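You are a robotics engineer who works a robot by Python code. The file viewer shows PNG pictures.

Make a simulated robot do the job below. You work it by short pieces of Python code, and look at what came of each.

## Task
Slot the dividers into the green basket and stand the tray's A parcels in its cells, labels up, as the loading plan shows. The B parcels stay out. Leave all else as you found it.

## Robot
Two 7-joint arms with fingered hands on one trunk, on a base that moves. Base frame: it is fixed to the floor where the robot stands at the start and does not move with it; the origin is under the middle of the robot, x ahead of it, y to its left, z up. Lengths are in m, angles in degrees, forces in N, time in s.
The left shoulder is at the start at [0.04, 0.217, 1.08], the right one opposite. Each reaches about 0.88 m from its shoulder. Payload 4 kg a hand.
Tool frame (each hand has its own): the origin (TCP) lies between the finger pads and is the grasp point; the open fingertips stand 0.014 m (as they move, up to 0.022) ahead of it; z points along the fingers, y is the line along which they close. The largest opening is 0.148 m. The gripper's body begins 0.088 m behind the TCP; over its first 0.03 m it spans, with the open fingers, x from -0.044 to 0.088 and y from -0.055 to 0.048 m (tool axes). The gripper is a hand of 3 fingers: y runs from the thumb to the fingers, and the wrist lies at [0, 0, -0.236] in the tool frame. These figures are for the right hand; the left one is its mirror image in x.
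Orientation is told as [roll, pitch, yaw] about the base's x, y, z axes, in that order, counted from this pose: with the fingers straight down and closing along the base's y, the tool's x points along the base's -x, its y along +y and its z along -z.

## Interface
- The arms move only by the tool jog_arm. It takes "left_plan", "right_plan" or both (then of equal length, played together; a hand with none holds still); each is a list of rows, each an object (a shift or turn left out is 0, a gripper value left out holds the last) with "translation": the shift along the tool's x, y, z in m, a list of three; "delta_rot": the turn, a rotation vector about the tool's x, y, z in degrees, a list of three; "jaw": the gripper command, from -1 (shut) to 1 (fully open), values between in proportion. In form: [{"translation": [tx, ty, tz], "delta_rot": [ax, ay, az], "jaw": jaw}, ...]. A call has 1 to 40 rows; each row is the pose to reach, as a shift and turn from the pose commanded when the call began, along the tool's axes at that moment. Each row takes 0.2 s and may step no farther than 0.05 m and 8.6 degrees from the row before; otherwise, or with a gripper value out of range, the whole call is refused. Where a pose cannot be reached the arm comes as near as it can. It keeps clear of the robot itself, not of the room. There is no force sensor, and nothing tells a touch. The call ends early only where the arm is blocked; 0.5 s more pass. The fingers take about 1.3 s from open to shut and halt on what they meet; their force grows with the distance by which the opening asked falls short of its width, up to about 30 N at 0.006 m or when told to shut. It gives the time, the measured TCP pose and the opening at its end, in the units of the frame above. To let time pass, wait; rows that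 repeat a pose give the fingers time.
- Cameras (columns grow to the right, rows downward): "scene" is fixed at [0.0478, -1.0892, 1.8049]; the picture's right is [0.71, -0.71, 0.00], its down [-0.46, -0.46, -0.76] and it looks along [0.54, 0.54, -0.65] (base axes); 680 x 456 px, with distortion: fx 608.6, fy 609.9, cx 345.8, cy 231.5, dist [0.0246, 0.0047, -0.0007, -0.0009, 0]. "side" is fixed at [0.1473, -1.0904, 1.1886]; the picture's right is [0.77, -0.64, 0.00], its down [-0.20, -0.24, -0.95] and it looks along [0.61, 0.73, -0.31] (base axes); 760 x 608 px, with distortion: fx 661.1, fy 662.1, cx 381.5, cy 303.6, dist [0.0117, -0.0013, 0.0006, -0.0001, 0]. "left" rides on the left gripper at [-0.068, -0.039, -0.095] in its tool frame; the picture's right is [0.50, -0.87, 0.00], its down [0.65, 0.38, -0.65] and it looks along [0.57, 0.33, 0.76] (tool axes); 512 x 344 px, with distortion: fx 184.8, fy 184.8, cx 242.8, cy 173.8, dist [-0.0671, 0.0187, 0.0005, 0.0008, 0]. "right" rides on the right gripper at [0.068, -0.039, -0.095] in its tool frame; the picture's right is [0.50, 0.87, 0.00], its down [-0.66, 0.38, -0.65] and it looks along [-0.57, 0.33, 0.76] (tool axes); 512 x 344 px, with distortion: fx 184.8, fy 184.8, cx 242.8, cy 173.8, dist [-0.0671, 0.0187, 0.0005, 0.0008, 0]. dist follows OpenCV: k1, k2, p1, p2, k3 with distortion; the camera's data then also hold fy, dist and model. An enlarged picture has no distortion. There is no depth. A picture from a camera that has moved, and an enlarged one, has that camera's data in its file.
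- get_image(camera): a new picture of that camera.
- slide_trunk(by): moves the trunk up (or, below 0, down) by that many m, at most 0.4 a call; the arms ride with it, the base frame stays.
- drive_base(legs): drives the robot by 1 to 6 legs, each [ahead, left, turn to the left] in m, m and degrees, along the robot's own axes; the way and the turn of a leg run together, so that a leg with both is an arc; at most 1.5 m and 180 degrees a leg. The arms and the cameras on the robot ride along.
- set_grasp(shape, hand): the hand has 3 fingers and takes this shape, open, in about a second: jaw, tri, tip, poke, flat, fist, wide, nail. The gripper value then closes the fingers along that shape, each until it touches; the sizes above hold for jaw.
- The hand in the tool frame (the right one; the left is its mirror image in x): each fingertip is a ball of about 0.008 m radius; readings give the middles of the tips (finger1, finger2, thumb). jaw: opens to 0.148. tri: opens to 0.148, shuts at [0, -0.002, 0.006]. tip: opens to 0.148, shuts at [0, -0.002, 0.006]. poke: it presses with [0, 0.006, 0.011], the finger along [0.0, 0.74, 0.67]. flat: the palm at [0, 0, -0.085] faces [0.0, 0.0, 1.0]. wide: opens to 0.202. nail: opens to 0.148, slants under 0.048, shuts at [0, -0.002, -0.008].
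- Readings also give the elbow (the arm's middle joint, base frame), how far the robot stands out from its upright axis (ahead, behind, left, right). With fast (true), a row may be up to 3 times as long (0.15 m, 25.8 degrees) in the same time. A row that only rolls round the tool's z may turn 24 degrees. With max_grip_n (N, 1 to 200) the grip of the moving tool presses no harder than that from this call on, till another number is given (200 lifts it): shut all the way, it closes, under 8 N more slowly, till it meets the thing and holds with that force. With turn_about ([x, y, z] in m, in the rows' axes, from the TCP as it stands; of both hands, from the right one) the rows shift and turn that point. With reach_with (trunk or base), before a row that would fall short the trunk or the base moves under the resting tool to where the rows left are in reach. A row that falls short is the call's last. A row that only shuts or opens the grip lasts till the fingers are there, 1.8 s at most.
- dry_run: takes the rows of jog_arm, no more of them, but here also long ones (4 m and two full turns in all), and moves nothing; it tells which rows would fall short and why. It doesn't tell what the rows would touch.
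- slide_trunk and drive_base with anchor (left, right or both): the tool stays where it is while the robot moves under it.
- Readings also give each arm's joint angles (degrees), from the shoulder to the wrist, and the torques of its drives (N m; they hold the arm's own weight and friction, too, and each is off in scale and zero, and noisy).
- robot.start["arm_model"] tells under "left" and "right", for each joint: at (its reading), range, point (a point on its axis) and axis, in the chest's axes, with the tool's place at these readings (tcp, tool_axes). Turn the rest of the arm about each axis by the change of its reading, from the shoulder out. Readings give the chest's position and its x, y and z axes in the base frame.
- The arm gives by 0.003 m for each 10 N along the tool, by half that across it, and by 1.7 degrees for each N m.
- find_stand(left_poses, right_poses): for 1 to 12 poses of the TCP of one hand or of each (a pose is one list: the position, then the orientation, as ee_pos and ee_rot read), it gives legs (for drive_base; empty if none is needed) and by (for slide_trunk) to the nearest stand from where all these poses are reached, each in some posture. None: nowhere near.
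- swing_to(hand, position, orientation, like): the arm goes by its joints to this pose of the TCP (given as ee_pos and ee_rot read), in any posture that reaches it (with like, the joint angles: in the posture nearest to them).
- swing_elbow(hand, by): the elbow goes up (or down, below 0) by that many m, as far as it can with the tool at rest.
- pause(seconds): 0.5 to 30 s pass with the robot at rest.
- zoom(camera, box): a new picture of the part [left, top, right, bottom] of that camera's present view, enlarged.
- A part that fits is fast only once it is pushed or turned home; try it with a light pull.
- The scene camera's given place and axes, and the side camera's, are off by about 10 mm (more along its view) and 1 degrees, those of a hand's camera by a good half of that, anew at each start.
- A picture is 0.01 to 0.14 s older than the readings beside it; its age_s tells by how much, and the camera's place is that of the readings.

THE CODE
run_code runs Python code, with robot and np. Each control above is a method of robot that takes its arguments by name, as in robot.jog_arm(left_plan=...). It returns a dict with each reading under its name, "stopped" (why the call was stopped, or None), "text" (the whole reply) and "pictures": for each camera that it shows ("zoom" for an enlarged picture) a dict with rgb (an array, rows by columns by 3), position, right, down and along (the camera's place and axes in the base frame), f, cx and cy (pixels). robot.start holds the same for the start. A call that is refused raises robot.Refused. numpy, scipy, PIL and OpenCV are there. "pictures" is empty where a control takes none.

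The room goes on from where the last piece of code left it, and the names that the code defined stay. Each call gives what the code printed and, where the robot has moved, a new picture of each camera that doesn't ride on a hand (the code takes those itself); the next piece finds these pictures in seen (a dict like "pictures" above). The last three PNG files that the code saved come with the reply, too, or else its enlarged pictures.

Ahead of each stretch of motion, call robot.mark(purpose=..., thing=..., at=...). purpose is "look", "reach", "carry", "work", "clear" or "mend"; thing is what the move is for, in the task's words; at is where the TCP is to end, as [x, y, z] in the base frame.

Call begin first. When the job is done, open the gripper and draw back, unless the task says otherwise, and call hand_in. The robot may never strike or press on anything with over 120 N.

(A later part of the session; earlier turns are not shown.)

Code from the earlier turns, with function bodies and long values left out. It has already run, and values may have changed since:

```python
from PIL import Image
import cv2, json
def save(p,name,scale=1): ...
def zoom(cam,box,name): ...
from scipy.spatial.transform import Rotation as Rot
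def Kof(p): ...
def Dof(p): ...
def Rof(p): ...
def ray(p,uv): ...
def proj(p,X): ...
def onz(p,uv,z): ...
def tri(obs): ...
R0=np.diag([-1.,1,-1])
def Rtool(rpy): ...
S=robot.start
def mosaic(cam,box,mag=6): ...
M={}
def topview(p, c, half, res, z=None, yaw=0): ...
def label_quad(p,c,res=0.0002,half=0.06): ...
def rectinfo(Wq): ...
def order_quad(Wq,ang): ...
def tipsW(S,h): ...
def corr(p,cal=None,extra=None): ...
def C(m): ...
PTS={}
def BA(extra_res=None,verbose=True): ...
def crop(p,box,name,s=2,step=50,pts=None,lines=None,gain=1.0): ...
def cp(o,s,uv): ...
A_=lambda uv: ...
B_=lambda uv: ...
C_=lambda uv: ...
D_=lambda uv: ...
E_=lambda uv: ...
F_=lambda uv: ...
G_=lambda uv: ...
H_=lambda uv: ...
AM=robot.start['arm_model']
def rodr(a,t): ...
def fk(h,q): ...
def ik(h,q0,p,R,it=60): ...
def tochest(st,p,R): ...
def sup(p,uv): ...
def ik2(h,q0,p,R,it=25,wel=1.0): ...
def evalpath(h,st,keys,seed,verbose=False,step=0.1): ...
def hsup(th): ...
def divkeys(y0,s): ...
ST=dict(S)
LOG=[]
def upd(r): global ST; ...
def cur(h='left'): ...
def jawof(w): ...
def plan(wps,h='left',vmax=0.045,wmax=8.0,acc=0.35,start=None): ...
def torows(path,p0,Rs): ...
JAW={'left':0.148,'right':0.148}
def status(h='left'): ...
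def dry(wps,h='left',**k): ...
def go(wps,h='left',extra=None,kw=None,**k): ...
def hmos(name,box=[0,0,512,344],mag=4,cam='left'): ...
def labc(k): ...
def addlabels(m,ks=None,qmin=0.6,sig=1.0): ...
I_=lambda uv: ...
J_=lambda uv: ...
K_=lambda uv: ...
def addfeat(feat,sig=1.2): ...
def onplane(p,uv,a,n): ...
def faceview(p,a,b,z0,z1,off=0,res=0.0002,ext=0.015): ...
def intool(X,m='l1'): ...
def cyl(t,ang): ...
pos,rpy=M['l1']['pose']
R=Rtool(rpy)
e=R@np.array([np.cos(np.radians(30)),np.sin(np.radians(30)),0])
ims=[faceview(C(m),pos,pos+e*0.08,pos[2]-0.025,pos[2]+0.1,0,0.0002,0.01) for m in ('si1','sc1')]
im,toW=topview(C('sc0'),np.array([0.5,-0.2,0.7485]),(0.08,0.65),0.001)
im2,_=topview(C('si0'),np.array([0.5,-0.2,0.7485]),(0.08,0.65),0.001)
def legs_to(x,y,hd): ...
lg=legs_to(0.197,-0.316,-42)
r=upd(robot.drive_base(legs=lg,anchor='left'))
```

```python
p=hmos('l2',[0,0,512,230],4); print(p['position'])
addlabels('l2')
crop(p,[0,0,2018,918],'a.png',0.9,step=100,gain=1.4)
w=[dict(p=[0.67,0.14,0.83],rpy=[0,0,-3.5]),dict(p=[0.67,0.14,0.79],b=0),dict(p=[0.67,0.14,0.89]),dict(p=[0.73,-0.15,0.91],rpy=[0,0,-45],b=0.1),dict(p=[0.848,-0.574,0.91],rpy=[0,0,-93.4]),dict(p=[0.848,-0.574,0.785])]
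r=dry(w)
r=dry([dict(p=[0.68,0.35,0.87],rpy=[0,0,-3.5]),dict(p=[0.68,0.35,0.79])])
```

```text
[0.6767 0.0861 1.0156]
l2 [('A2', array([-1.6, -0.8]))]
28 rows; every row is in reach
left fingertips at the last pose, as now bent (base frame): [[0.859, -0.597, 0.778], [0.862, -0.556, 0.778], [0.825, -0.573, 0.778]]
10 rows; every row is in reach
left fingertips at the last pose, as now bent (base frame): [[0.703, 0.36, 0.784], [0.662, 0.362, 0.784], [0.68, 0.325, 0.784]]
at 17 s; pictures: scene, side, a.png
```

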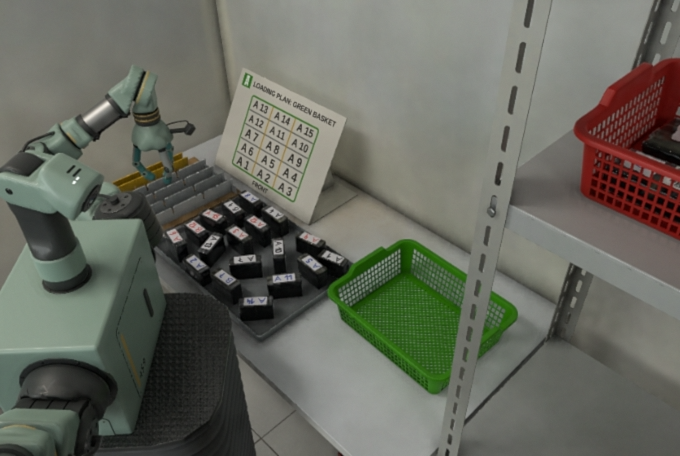

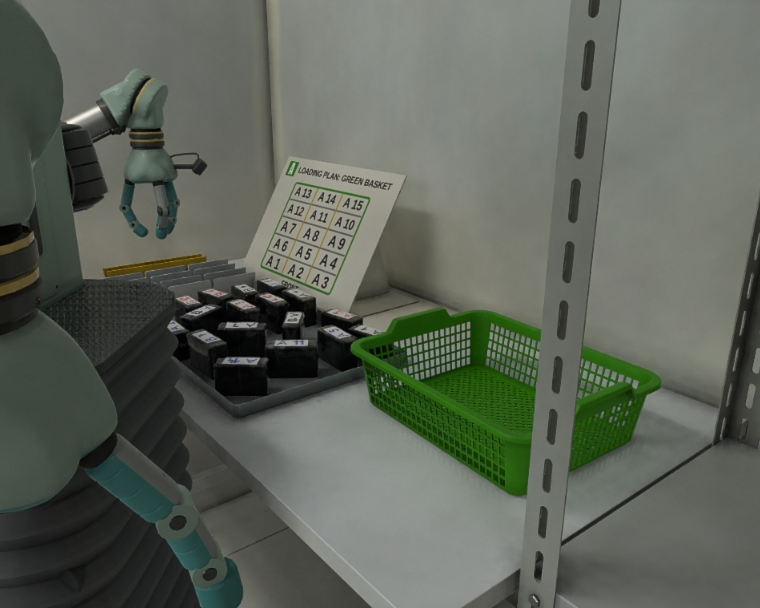

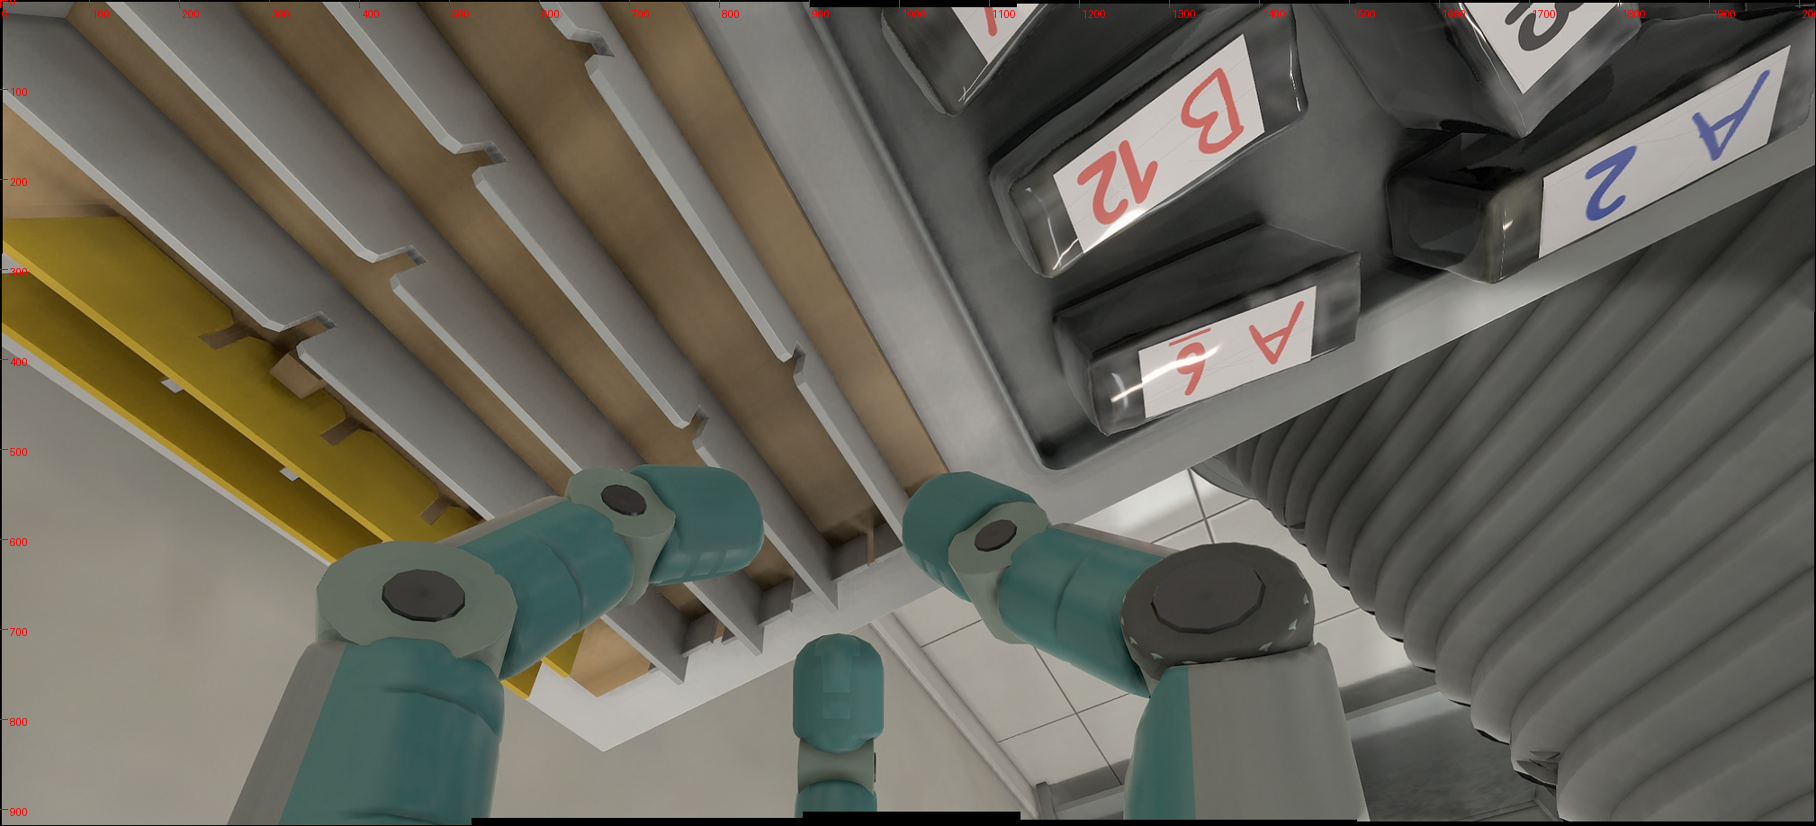

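```python
def simpath(path,q=None,every=3):
    q=np.array(ST['left_joint angles'] if q is None else q,float); cpos=np.array(ST['chest position']); Rc=np.array(ST['chest axes']).T; rg=AM['left']['rg']
    for i,(x,R,_) in enumerate(path):
        for k in range(8):
            pp,RR,Ps,As=fk('left',q); e=np.r_[Rc.T@(x-cpos)-pp,0.2*Rot.from_matrix(Rc.T@R@RR.T).as_rotvec()]
            J=np.vstack([np.cross(As,pp-Ps).T,0.2*As.T]); dq=J.T@np.linalg.solve(J@J.T+2e-5*np.eye(6),e); dq*=min(1,0.1/np.abs(dq).max()); q=np.clip(q+np.degrees(dq),rg[:,0],rg[:,1])
        if i%every==0 or i==len(path)-1: print(x.round(2),q.round(0),(Rc@Ps[3]+cpos).round(2),round(np.linalg.norm(e),4))
    return q
simpath(plan(w)); print(); simpath(plan(w),[61,135,-78,110,-100,92,-109])
```

```text
[0.62 0.13 0.91] [ 103.  139.  -75.  114. -155.  154. -142.] [0.37 0.18 1.03] 0.0
[0.67 0.14 0.82] [ 118.  136.  -94.  105. -162.  143. -139.] [0.41 0.16 0.96] 0.0
[0.67 0.13 0.89] [ 108.  132.  -82.  106. -159.  150. -141.] [0.42 0.17 1.01] 0.0
[0.7 0.  0.9] [ 114.  120.  -89.  120. -155.  154. -136.] [0.49 0.15 1.02] 0.0
[ 0.73 -0.13  0.91] [ 132.  103. -111.  123. -145.  147. -124.] [0.6  0.1  1.04] 0.0
[ 0.76 -0.25  0.91] [ 134.   79. -128.  116. -117.  112. -105.] [0.67 0.01 1.13] 0.0
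[ 0.79 -0.38  0.91] [ 121.   57. -123.   99. -105.   98. -111.] [ 0.72 -0.11  1.18] 0.0
[ 0.83 -0.5   0.91] [ 111.   36. -120.   72.  -97.   96. -132.] [ 0.72 -0.25  1.18] 0.0
[ 0.85 -0.57  0.84] [  99.   23. -119.   47.  -94.   94. -148.] [ 0.7  -0.34  1.12] 0.0
[ 0.85 -0.57  0.78] [  93.   22. -118.   46.  -95.   88. -146.] [ 0.7  -0.35  1.09] 0.0

[0.62 0.13 0.91] [  64.  146.  -82.  114. -100.   91. -110.] [0.34 0.16 1.21] 0.0
[0.67 0.14 0.82] [  72.  133.  -95.  105. -106.   82. -104.] [0.41 0.17 1.15] 0.0
[0.67 0.13 0.89] [  65.  136.  -83.  106. -102.   90. -108.] [0.4  0.16 1.19] 0.0
[0.7 0.  0.9] [  59.  126.  -69.  120. -105.   93. -102.] [0.47 0.15 1.19] 0.0
[ 0.73 -0.13  0.91] [  49.  108.  -48.  123. -111.  104. -101.] [0.57 0.11 1.16] 0.0
[ 0.76 -0.25  0.91] [  55.   76.  -36.  116. -147.  147. -125.] [ 0.68 -0.    1.04] 0.0
[ 0.79 -0.38  0.91] [  74.   56.  -54.   99. -157.  150. -140.] [ 0.73 -0.13  1.04] 0.0
[ 0.83 -0.5   0.91] [  83.   37.  -63.   72. -159.  142. -156.] [ 0.73 -0.26  1.06] 0.0
[ 0.85 -0.57  0.84] [  80.   23.  -62.   47. -159.  127. -165.] [ 0.7  -0.34  1.04] 0.0
[ 0.85 -0.57  0.78] [  74.   21.  -59.   46. -159.  120. -162.] [ 0.69 -0.34  1.  ] 0.0
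at 17 s; pictures: none, as the robot has not moved
```

```python
robot.mark(purpose='reach',thing='first grey divider',at=[0.671,0.1415,0.79])
r=upd(robot.swing_elbow(hand='left',by=0.11)); status(); print(ST['left_elbow'])
def divpose(n):
    a,b=PTS[n+'near'],PTS[n+'far']; d=b-a; yaw=np.degrees(np.arctan2(d[1],d[0])); return (a+b)/2,yaw
def uv_(yaw): a=np.radians(yaw); return np.array([np.cos(a),np.sin(a),0]),np.array([-np.sin(a),np.cos(a),0])
c,yaw=divpose('G1'); ex,ey=uv_(yaw); g=c+ey*0.0032; print(g,yaw)
r=go([dict(p=[g[0],g[1],0.86],rpy=[0,0,yaw]),dict(p=[g[0],g[1],0.82])]); print(ST['left_elbow'])
p=hmos('l3',[0,0,512,260],3); print(p['position'])
crop(p,[0,0,p['rgb'].shape[1],p['rgb'].shape[0]],'a.png',1.2,step=100,gain=1.4,lines=[[PTS[n+'near'],PTS[n+'near']*.2+.8*PTS[n+'far']] for n in ('G1','G2','G3','G4')])
```

```text
t 18.7 pos [0.6105, 0.1291, 0.9204] rot [-0.3, 0.0, -4.1] w 0.0318 q [76.6, 145.1, -77.5, 113.8, -113.1, 109.4, -116.0] chest [0.196, -0.3207, 1.0791] stopped None
[0.3339, 0.167, 1.1499]
[0.6707 0.1416 0.7954] -3.5573392868645266
t 20.8 pos [0.6698, 0.1424, 0.8219] rot [-0.1, 0.1, -3.6] w 0.0318 q [86.0, 134.7, -94.9, 104.5, -119.2, 98.2, -110.5] chest [0.1956, -0.3216, 1.0827] stopped None
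  err mm [-0.9  0.8  1.9] deg [-0.09  0.11 -0.04]
[0.3955, 0.1725, 1.0984]
[0.7371 0.0986 0.9162]
at 21 s; pictures: scene, side, a.png
```

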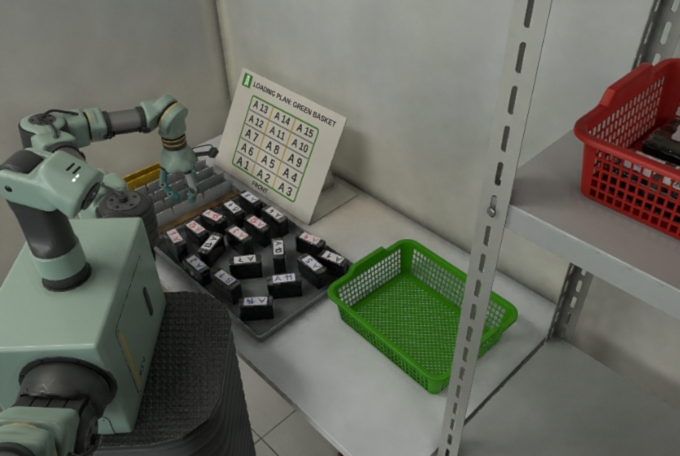

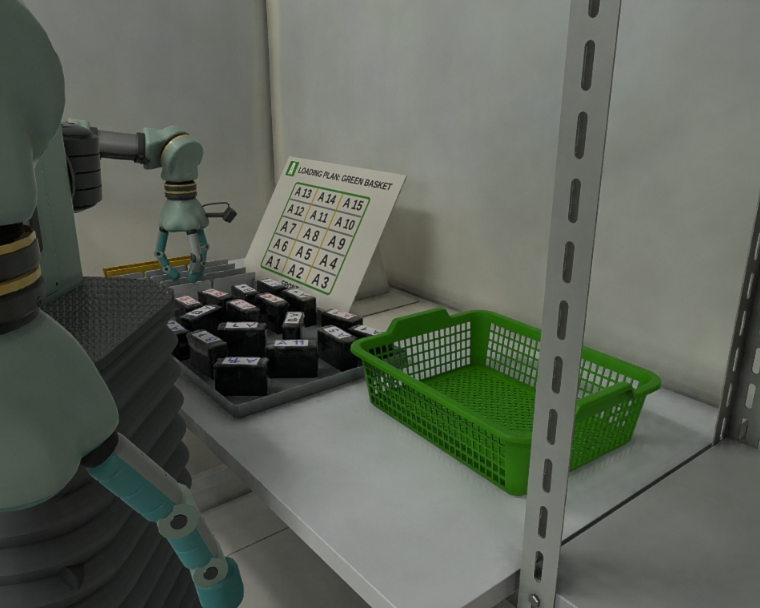

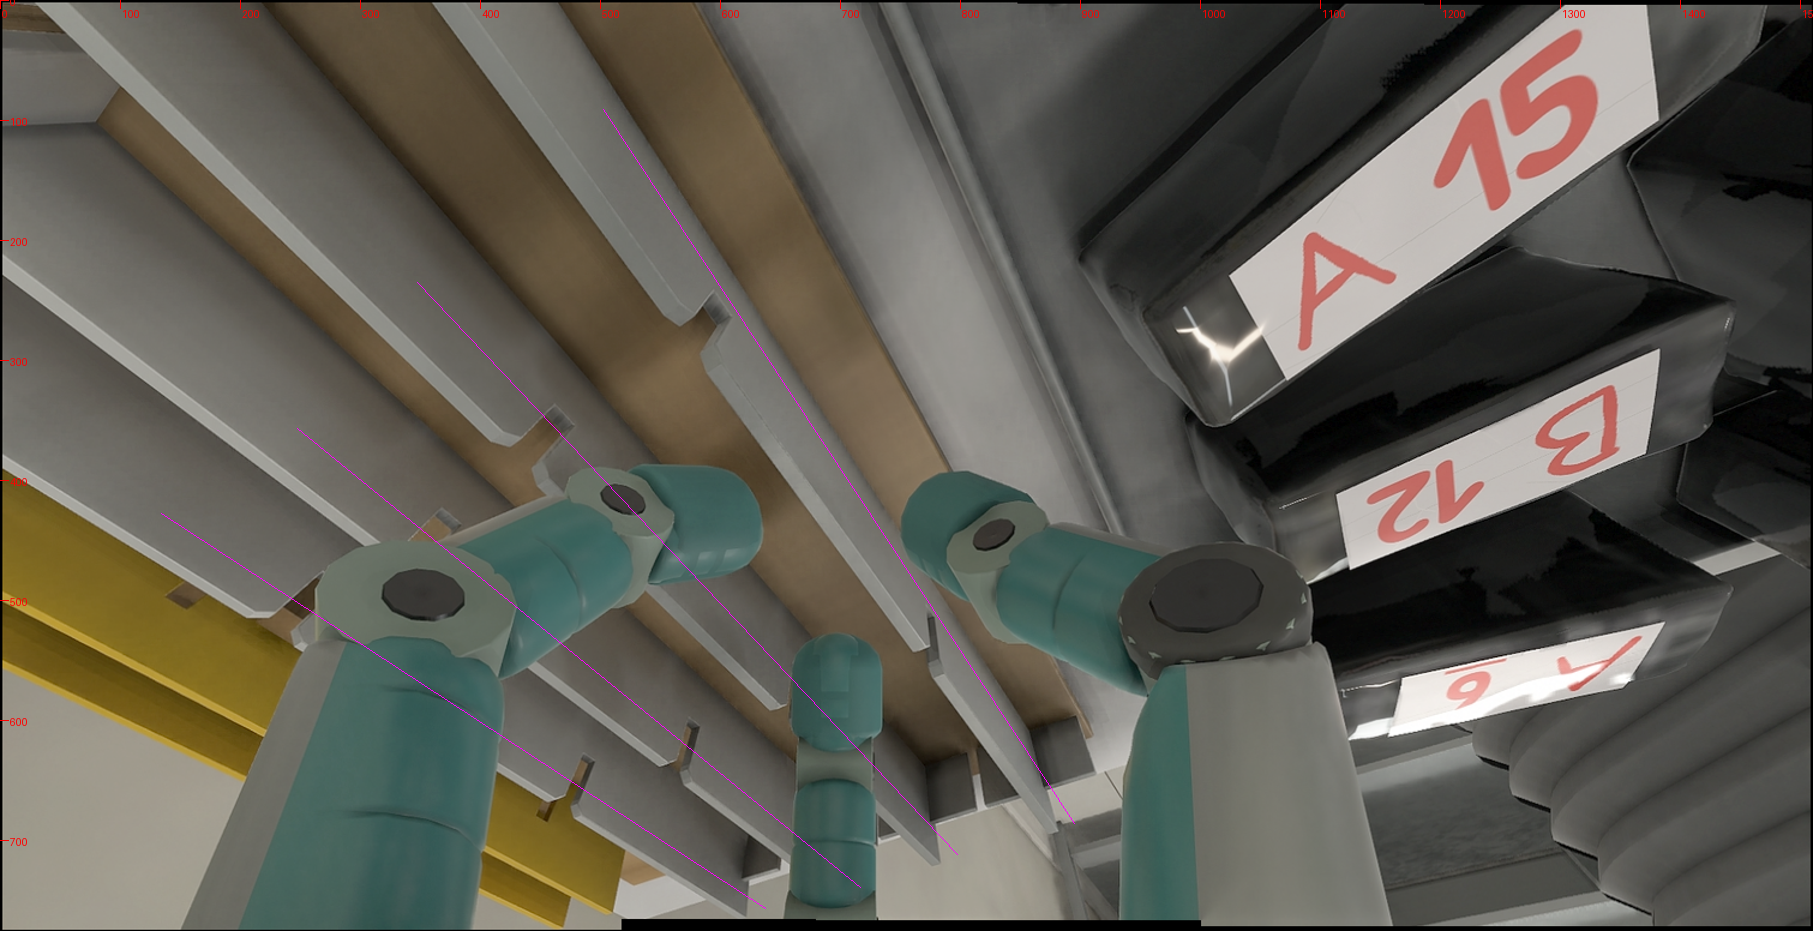

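```python
def addnear(m,uvs,s,o=(0,0),sig=1.2,sub=True,pref=None):
    p=C(m); names=[n for n in PTS if (n[0] in 'AB' and '.' in n) or (pref and n.startswith(pref))]; X=np.array([PTS[n] for n in names]); U=proj(p,X); U[((X-p['position'])@Rof(p)[2])<0.01]=1e6
    g=cv2.cvtColor(p['rgb'],cv2.COLOR_RGB2GRAY)
    for uv in uvs:
        u=cp(o,s,uv)
        if sub:
            u2=cv2.cornerSubPix(g,np.array([[u]],np.float32),(4,4),(-1,-1),(3,30,0.01))[0,0]
            if np.linalg.norm(u2-u)<2.5: u=u2.astype(float)
        d=np.linalg.norm(U-u,axis=1); i=d.argmin(); print(names[i],round(d[i],1),end='; ')
        addfeat({names[i]:[(m,u)]},sig)
    print()
addnear('l2',[(1053,175),(1243,35),(1264,131),(1084,253),(1139,350),(1316,286),(1311,359),(1145,417),(989,63),(1523,93)],0.9)
addnear('l3',[(1229,275),(1286,379),(1659,119),(1336,494),(1660,349),(1646,453),(1350,569),(1401,678),(1664,622),(1626,686)],1.2)
L2=lambda uv:('l2',cp((0,0),.9,uv)); L3=lambda uv:('l3',cp((0,0),1.2,uv))
addfeat({'G1near':[L3((1054,832))],'G2near':[L2((835,609)),L3((936,864))],'G3near':[L2((759,655))],'G4near':[L2((682,684)),L3((745,916))],'Y1near':[L2((570,676)),L3((612,914))],'Y2near':[L2((527,697))],'boardNL':[L2((597,697))]})
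# far slot, chamfer top on far side (a) and near side (b), mid thickness
addfeat({'G1s2a':[L2((571,35)),L3((672,310)),J_((721,550))],'G1s2b':[L2((596,74)),L3((713,369)),I_((813,38)),J_((696,561))],
 'G2s2a':[I_((602,132)),L2((443,140)),L3((498,438)),J_((666,504))],'G2s2b':[I_((650,194)),L2((483,186)),L3((543,481)),J_((642,517))],
 'G3s2a':[I_((485,290)),L2((364,249)),J_((605,468))],'G3s2b':[I_((533,340)),L2((398,289)),J_((582,479))],
 'G4s2a':[I_((350,388)),L2((263,324)),L3((254,614)),J_((562,422))],'G4s2b':[I_((400,431)),L2((304,355)),L3((301,645)),J_((538,434))]},2.0)
BA()
for n in PTS:
    if n[0] in 'GY': print(n,PTS[n])
p=C('l3'); pos,rpy=M['l3']['pose']; tp=pos+(Rtool(rpy)@M['l3']['tips'].T).T
th=np.linspace(0,2*np.pi,40)
def ball(p,c,r=0.008):
    d=c-p['position']; d/=np.linalg.norm(d); a=np.cross(d,[0,0,1]); a/=np.linalg.norm(a); b=np.cross(d,a); return [c+r*(np.cos(t)*a+np.sin(t)*b) for t in th]
crop(p,[200,0,1000,770],'a.png',1.6,step=100,gain=1.4,lines=[[PTS[n+'near'],PTS[n+'near']*.2+.8*PTS[n+'far']] for n in ('G1','G2','G3','G4')]+[ball(p,c) for c in tp])
```

```text
B12.3 3.5; B12.2 2.8; B12.1 3.2; B12.0 2.6; A6.3 3.3; A6.2 3.8; A6.1 4.2; A6.0 4.4; A15.0 3.4; A13.1 3.1; 
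A15.3 12.4; A15.0 12.4; A15.1 17.5; B12.3 6.3; B12.2 9.4; B12.1 7.5; B12.0 5.1; A6.3 5.3; A6.2 6.6; A6.1 1.4; 
scene [-0.03  0.16  1.05] [-6.7 10.3  8.3] sd [0.16 0.14 0.19] [3.3 3.5 3.9]
side [-0.58 -0.31 -0.29] [ 2.9 -1.8  6.3] sd [0.14 0.11 0.21] [2.1 2.2 2.9]
left [ 0.   -0.12 -0.25] [ 6.7 -0.3  5.9] sd [0.19 0.14 0.12] [2.  1.3 1.4]
right [ 0.34 -0.11  0.25] [-1.6  0.1 -0.1] sd [0.19 0.17 0.19] [1.3 1.2 1.8]
sc0 70 med 0.31 bad [('G1s2a', np.float64(3.1))] 
si0 74 med 0.2 bad [] 
r0 40 med 0.33 bad [] (array([ 0.01, -0.  ,  0.01]), array([-0.,  0., -0.]))
l0 13 med 0.23 bad [] (array([-0.01,  0.05, -0.01]), array([0.2, 0. , 0.1]))
l1 17 med 0.56 bad [] (array([-0.04, -0.03, -0.02]), array([-0.2,  0.1,  0.2]))
l2 28 med 0.57 bad [('G1s2a', np.float64(8.4))] (array([ 0.02, -0.06, -0.04]), array([-0.6, -0.1, -0.2]))
l3 20 med 0.61 bad [] (array([0.03, 0.03, 0.07]), array([ 0.6, -0. , -0.1]))
sc1 8 med 1.71 bad [('G1s2a', np.float64(3.3))] 
pt sd mm [1.4199 1.8359 1.5541]
G1far [0.8149 0.1328 0.7942]
G2far [0.8173 0.1787 0.7937]
G3far [0.8154 0.2246 0.7941]
G4far [0.8225 0.2722 0.7939]
Y1far [0.7924 0.3199 0.7942]
Y2far [0.7936 0.3491 0.7945]
G1s2a [0.7239 0.1392 0.7941]
G1s2b [0.7126 0.1401 0.7942]
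G1near [0.5268 0.1494 0.795 ]
G3near [0.5269 0.2427 0.7939]
G1footN [0.5314 0.1281 0.7814]
G1footNb [0.5314 0.1296 0.7553]
G1s2bot [0.7173 0.1376 0.7748]
G2near [0.5295 0.1954 0.7948]
G4near [0.5334 0.2883 0.794 ]
Y1near [0.5696 0.3294 0.796 ]
Y2near [0.5713 0.3611 0.7947]
G2s2a [0.7266 0.1854 0.7948]
G2s2b [0.7152 0.1868 0.7931]
G3s2a [0.7255 0.2317 0.7931]
G3s2b [0.714  0.2336 0.7922]
G4s2a [0.7318 0.2778 0.7944]
G4s2b [0.72   0.2773 0.795 ]
at 21 s; pictures: a.png
```

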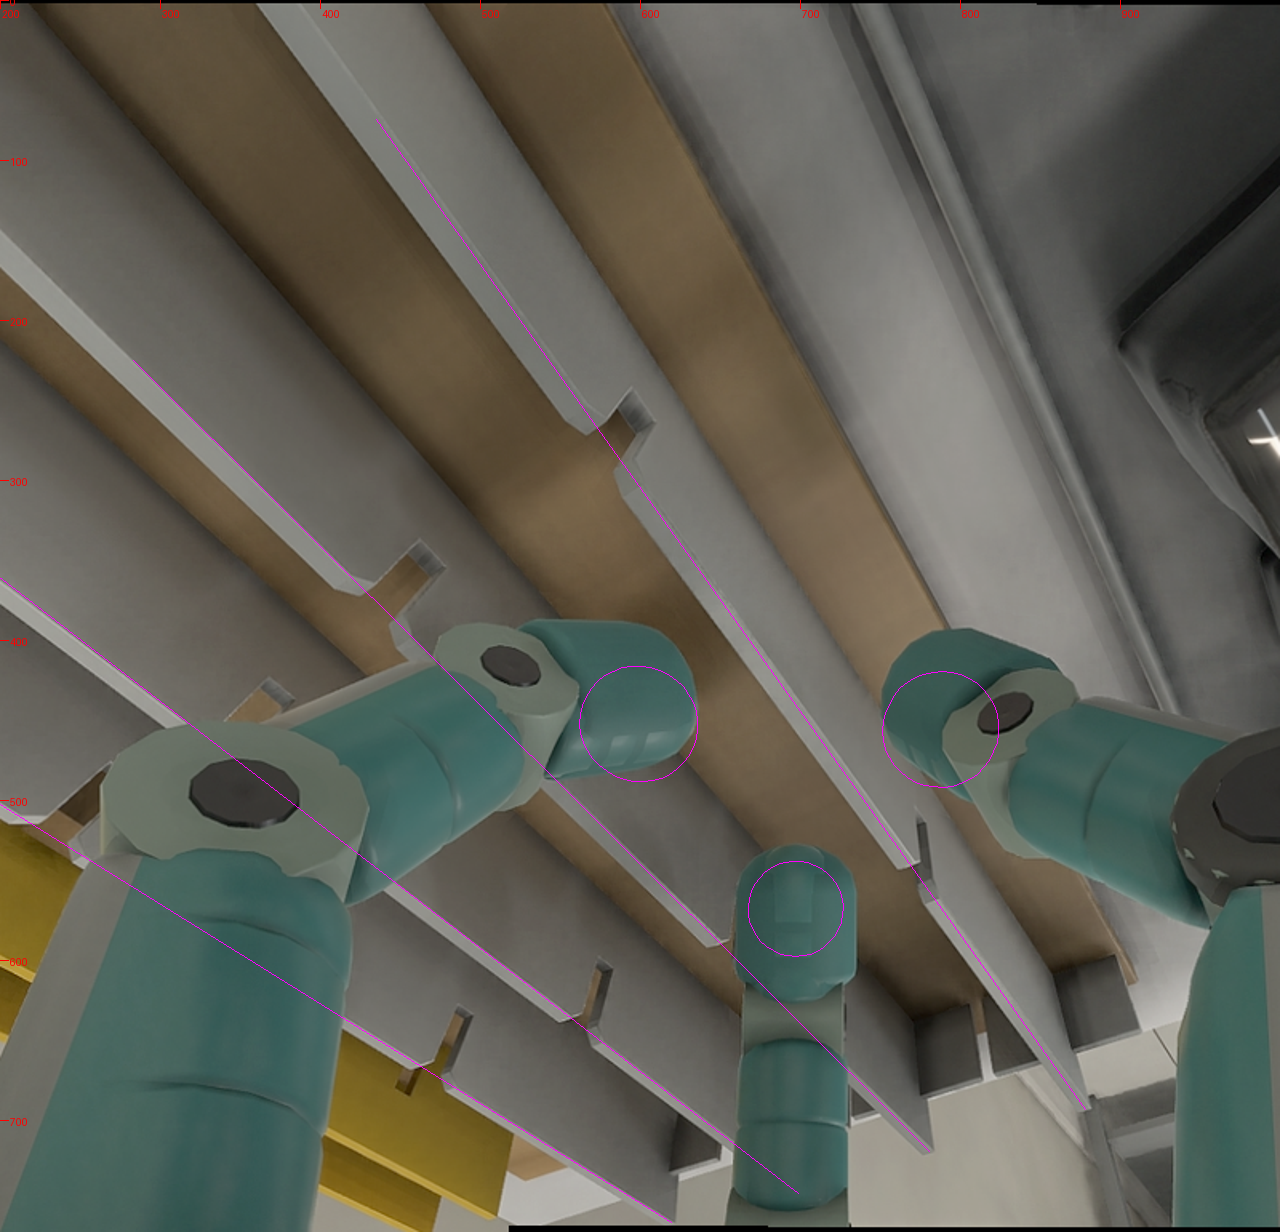

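```python
CAMOFF=np.array([-0.068,-0.039,-0.095]); CAMR=np.array([[0.5,-0.866,0],[0.6552,0.3783,-0.6539],[0.5663,0.3269,0.7566]])
CAMR=np.mean([Rof(M[m])@Rtool(M[m]['pose'][1]) for m in ('l0','l1','l2','l3')],0); u_,_,v_=np.linalg.svd(CAMR); CAMR=u_@v_
def campose(p): R=Rof(p).T@CAMR; return p['position']-R@CAMOFF,R
def meas():
    global LASTPIC
    LASTPIC=dict(robot.get_image(camera='left')['pictures']['left'],cam='left'); a,Ra=campose(LASTPIC); b,Rb=np.array(ST['left_ee_pos']),Rtool(ST['left_ee_rot'])
    return (a+b)/2,Rot.from_matrix([Ra,Rb]).mean().as_matrix()
def rpyof(R): return Rot.from_matrix(R@R0.T).as_euler('xyz',degrees=True)
CMD=list(meas())
def cur(h='left'): return (CMD[0].copy(),CMD[1].copy()) if h=='left' else (np.array(ST[h+'_ee_pos'],float),Rtool(ST[h+'_ee_rot']))
def go(wps,grip=None,kw=None,blend=0.5,tol=0.005,**k):
    h='left'; path=plan(wps,h,**k) if wps else []; p0,Rs=cur(h)
    if grip is not None:
        last=path[-1] if path else (p0,Rs,JAW[h])
        if path: path.append(last)
        path.append((last[0],last[1],grip))
    while path:
        part,path=path[:40],path[40:]
        r=upd(robot.jog_arm(left_plan=torows(part,p0,Rs),**(kw or {}))); JAW[h]=float(part[-1][2]); p0,Rs=part[-1][:2]; LOG.append(r['text'])
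        if r['stopped']: break
    p,R=meas(); e=p-p0; ea=Rot.from_matrix(R@Rs.T).as_rotvec()
    bad=np.linalg.norm(e)>tol or np.degrees(np.linalg.norm(ea))>1.5 or r['stopped']
    if bad: blend=1
    CMD[:]=[p0+blend*e,Rot.from_rotvec(blend*ea).as_matrix()@Rs]
    print('t',ST['clock'],'pos',p,rpyof(R).round(2),'w',ST['left_gripper_width'],'err mm',(e*1e3).round(1),'deg',np.degrees(ea).round(2),'\n  q',ST['left_joint angles'],'elbow',ST['left_elbow'],'chest z',ST['chest position'][2],'tq',ST['left_joint torques'])
    if bad: print(r['text']); raise RuntimeError('off target')
    return r
c,yaw=divpose('G1'); ex,ey=uv_(yaw); g=c+ey*0.0032; print(g,yaw,CMD[0])
r=go([dict(p=[g[0],g[1],0.789],rpy=[0,0,yaw],v=0.015)],grip=0.0); print(ST['left_fingertips'])
p=hmos('l4',[100,0,400,260],3); p=C('l4')
crop(p,[0,0,p['rgb'].shape[1],p['rgb'].shape[0]],'a.png',1.4,step=100,gain=1.4,lines=[[PTS[n+'near'],PTS[n+'near']*.2+.8*PTS[n+'far']] for n in ('G1','G2','G3','G4')])
zoom('side',[125,215,255,315],'b')
```

```text
[0.671  0.1443 0.7946] -3.300639753010619 [0.6707 0.1421 0.8216]
t 23.4 pos [0.6712 0.142  0.7886] [-0.03  0.07 -3.6 ] w 0.0041 err mm [ 0.2 -2.3 -0.4] deg [-0.02  0.07 -0.3 ] 
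  q [88.2, 134.0, -99.6, 103.5, -119.8, 94.7, -109.1] elbow [0.3983, 0.1744, 1.0786] chest z 1.0757 tq [-3.63, 4.44, 5.84, 1.9, 0.27, 0.28, 0.16]
[[-0.005, 0.004, 0.0049], [0.005, 0.0037, 0.0053], [0.0007, -0.0088, 0.006]]
at 23 s; pictures: scene, side, a.png, b.png
```

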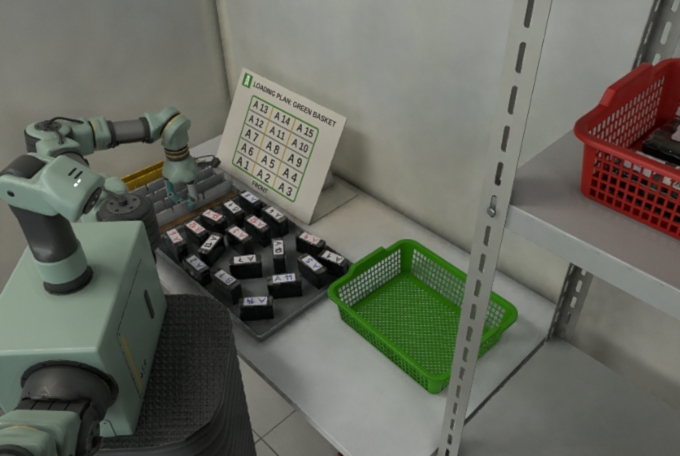

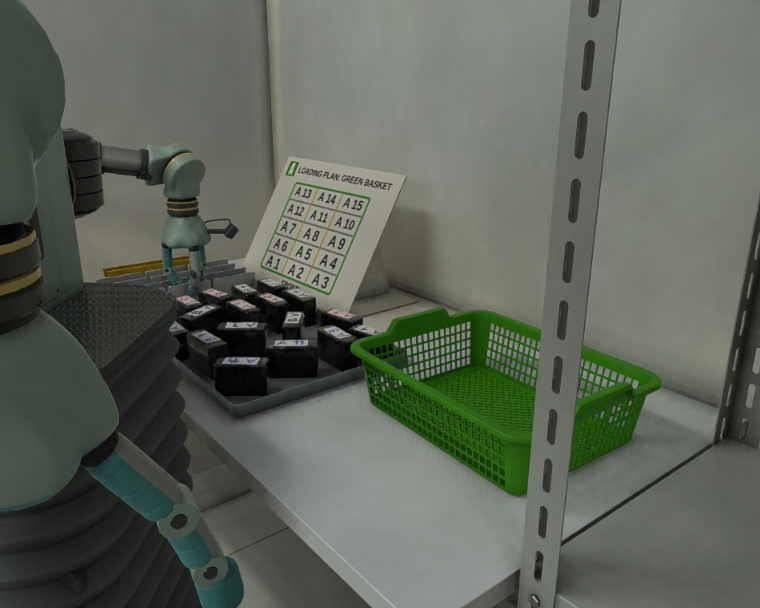

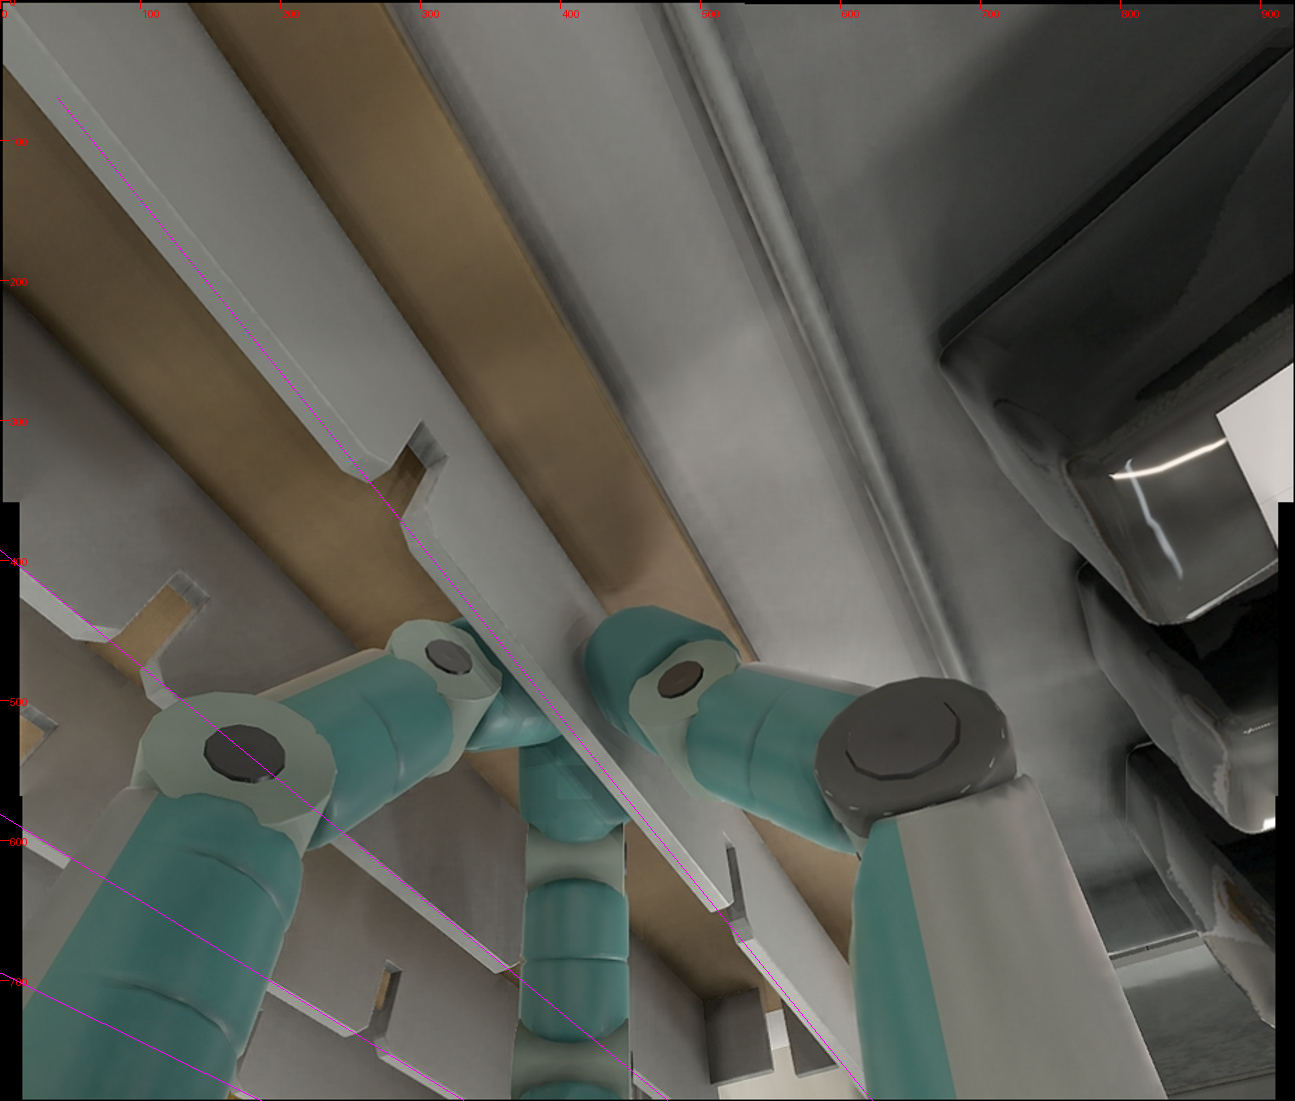

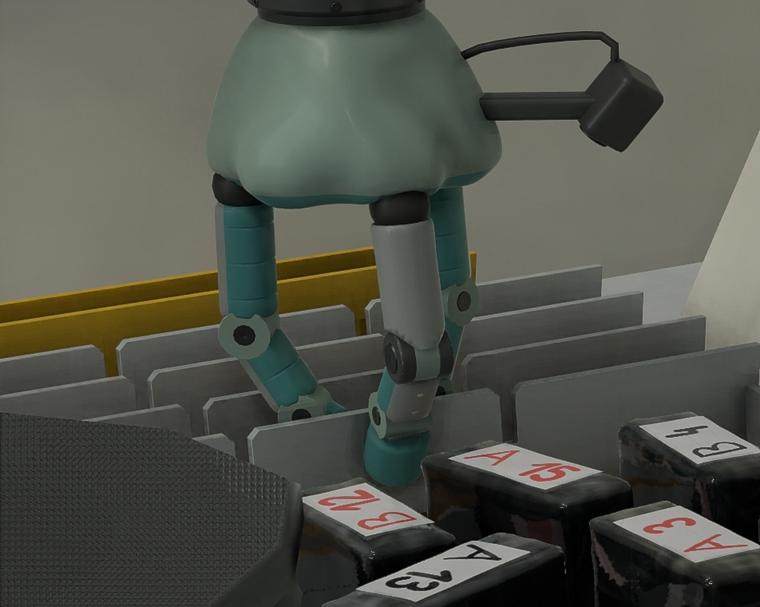

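```python
sc=corr(dict(S['pictures']['scene'],cam='scene')); si=corr(dict(S['pictures']['side'],cam='side'))
print('sign top',tri([(sc,(243,68)),(si,(289,156))]),tri([(sc,(346,118)),(si,(406,176))]),'bottom',onz(C('sc0'),(1434,508),0.7475),onz(C('sc0'),(865,144),0.7475))
for n in ['bLtf','bLtn','bLbf','bBtl','bBbl','bBtr','bFbr']: print(n,PTS[n])
def basket0():
    a=PTS['bLtf']-PTS['bLtn']; b=PTS['bBtl']-PTS['bBtr']; yaw=(np.degrees(np.arctan2(a[1],a[0]))+np.degrees(np.arctan2(b[1],b[0]))-90)/2
    ex,ey=uv_(yaw); return ex*(((PTS['bLtf']+PTS['bLtn'])/2)@ex)+ey*(((PTS['bBtl']+PTS['bBtr'])/2)@ey),yaw
BC,BY=basket0(); print(BC,BY); bx,by=uv_(BY)
tgt=BC+bx*(0.0645+0.003)
w=[dict(p=[0.6712,0.142,0.825],v=0.02,b=0.01),dict(p=[0.675,0.135,0.885],b=0.04),dict(p=[0.735,-0.17,0.91],rpy=[0,0,-50],b=0.12),dict(p=[tgt[0],tgt[1],0.905],rpy=[0,0,BY-90])]
simpath(plan(w)); r=dry(w)
```

```text
sign top (array([1.0043, 0.2815, 1.0116]), [0.0, 0.0]) (array([ 1.0091, -0.1291,  1.0091]), [0.0006, 0.0006]) bottom [ 0.8634 -0.1301  0.7475] [0.8618 0.2912 0.7475]
bLtf [ 0.8906 -0.4203  0.8226]
bLtn [ 0.6942 -0.4091  0.8236]
bLbf [ 0.8832 -0.4311  0.757 ]
bBtl [ 0.9134 -0.444   0.8218]
bBbl [ 0.903  -0.4465  0.7544]
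bBtr [ 0.8977 -0.7063  0.8221]
bFbr [ 0.6664 -0.6877  0.7544]
[ 0.7834 -0.568   0.    ] -3.349089554490746
[0.67 0.14 0.8 ] [  87.  134.  -97.  104. -120.   96. -109.] [0.4  0.18 1.08] 0.0
[0.68 0.13 0.88] [  78.  134.  -83.  106. -116.  105. -111.] [0.4  0.17 1.13] 0.0
[0.7 0.  0.9] [  75.  123.  -73.  120. -116.  109. -108.] [0.47 0.16 1.13] 0.0
[ 0.73 -0.13  0.91] [  69.  103.  -60.  123. -120.  117. -108.] [0.59 0.11 1.11] 0.0
[ 0.76 -0.26  0.91] [  71.   78.  -54.  116. -138.  137. -121.] [ 0.69 -0.    1.06] 0.0
[ 0.8  -0.39  0.91] [  81.   57.  -64.   97. -147.  140. -135.] [ 0.73 -0.13  1.05] 0.0
[ 0.83 -0.51  0.91] [  87.   36.  -71.   68. -148.  133. -152.] [ 0.73 -0.26  1.07] 0.0
[ 0.85 -0.57  0.9 ] [  91.   24.  -74.   45. -147.  128. -165.] [ 0.71 -0.34  1.09] 0.0
22 rows; every row is in reach
left fingertips at the last pose, as now bent (base frame): [[0.856, -0.577, 0.898], [0.857, -0.567, 0.898], [0.844, -0.571, 0.898]]
at 23 s; pictures: scene, side
```

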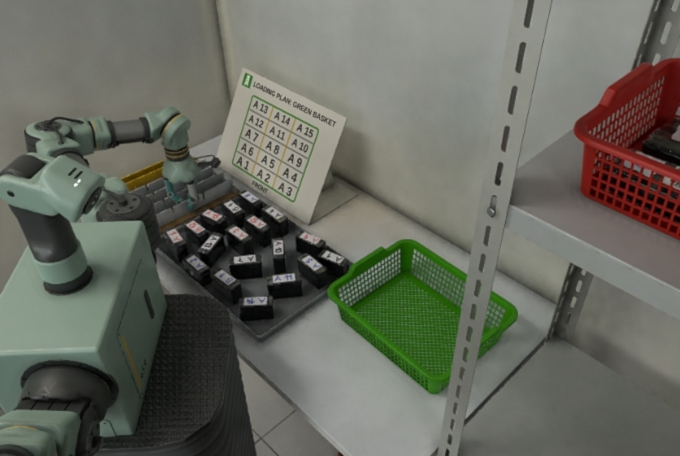

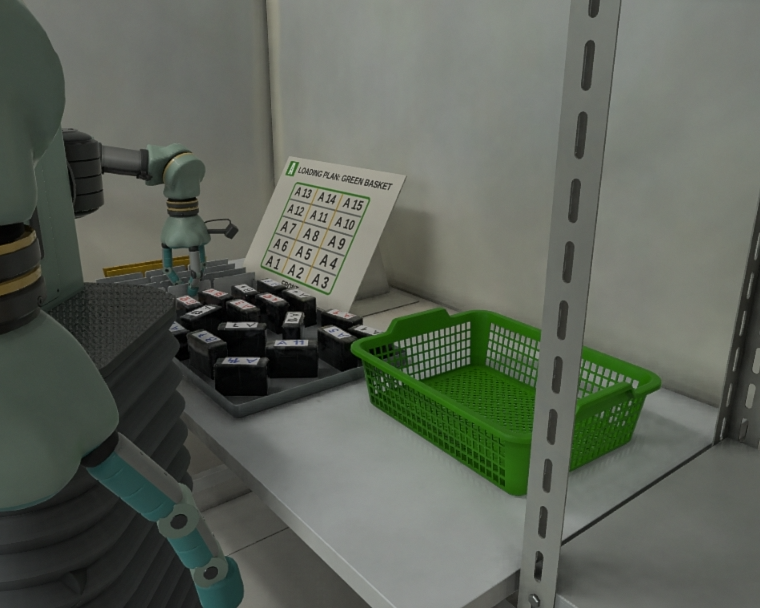

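```python
robot.mark(purpose='carry',thing='first grey divider',at=[float(tgt[0]),float(tgt[1]),0.784])
r=go(w); print(ST['left_fingertips'])
p=hmos('l5',[0,0,512,344],3); p=C('l5')
crop(p,[0,0,p['rgb'].shape[1],p['rgb'].shape[0]],'a.png',1.2,step=100,gain=1.4,pts=[PTS[n] for n in ['bLtf','bLtn','bLbf','bBtl','bBbl']])
M['sc5']=mosaic('scene',[370,160,550,340]); save(M['sc5'],'b.png')
M['si5']=mosaic('side',[430,230,700,400]); save(M['si5'],'c.png')
```

```text
t 29.0 pos [ 0.8512 -0.571   0.904 ] [  0.23   0.12 -93.21] w 0.0039 err mm [ 0.4  0.9 -1. ] deg [ 0.11 -0.23  0.14] 
  q [94.6, 26.4, -85.7, 49.9, -132.3, 120.3, -157.3] elbow [0.7109, -0.3258, 1.1027] chest z 1.0763 tq [25.66, 3.97, 4.39, 2.21, 0.28, 0.21, 0.21]
[[-0.0038, 0.005, 0.0055], [0.0054, 0.0056, 0.0038], [0.0007, -0.0088, 0.006]]
at 29 s; pictures: scene, side, a.png, b.png, c.png
```

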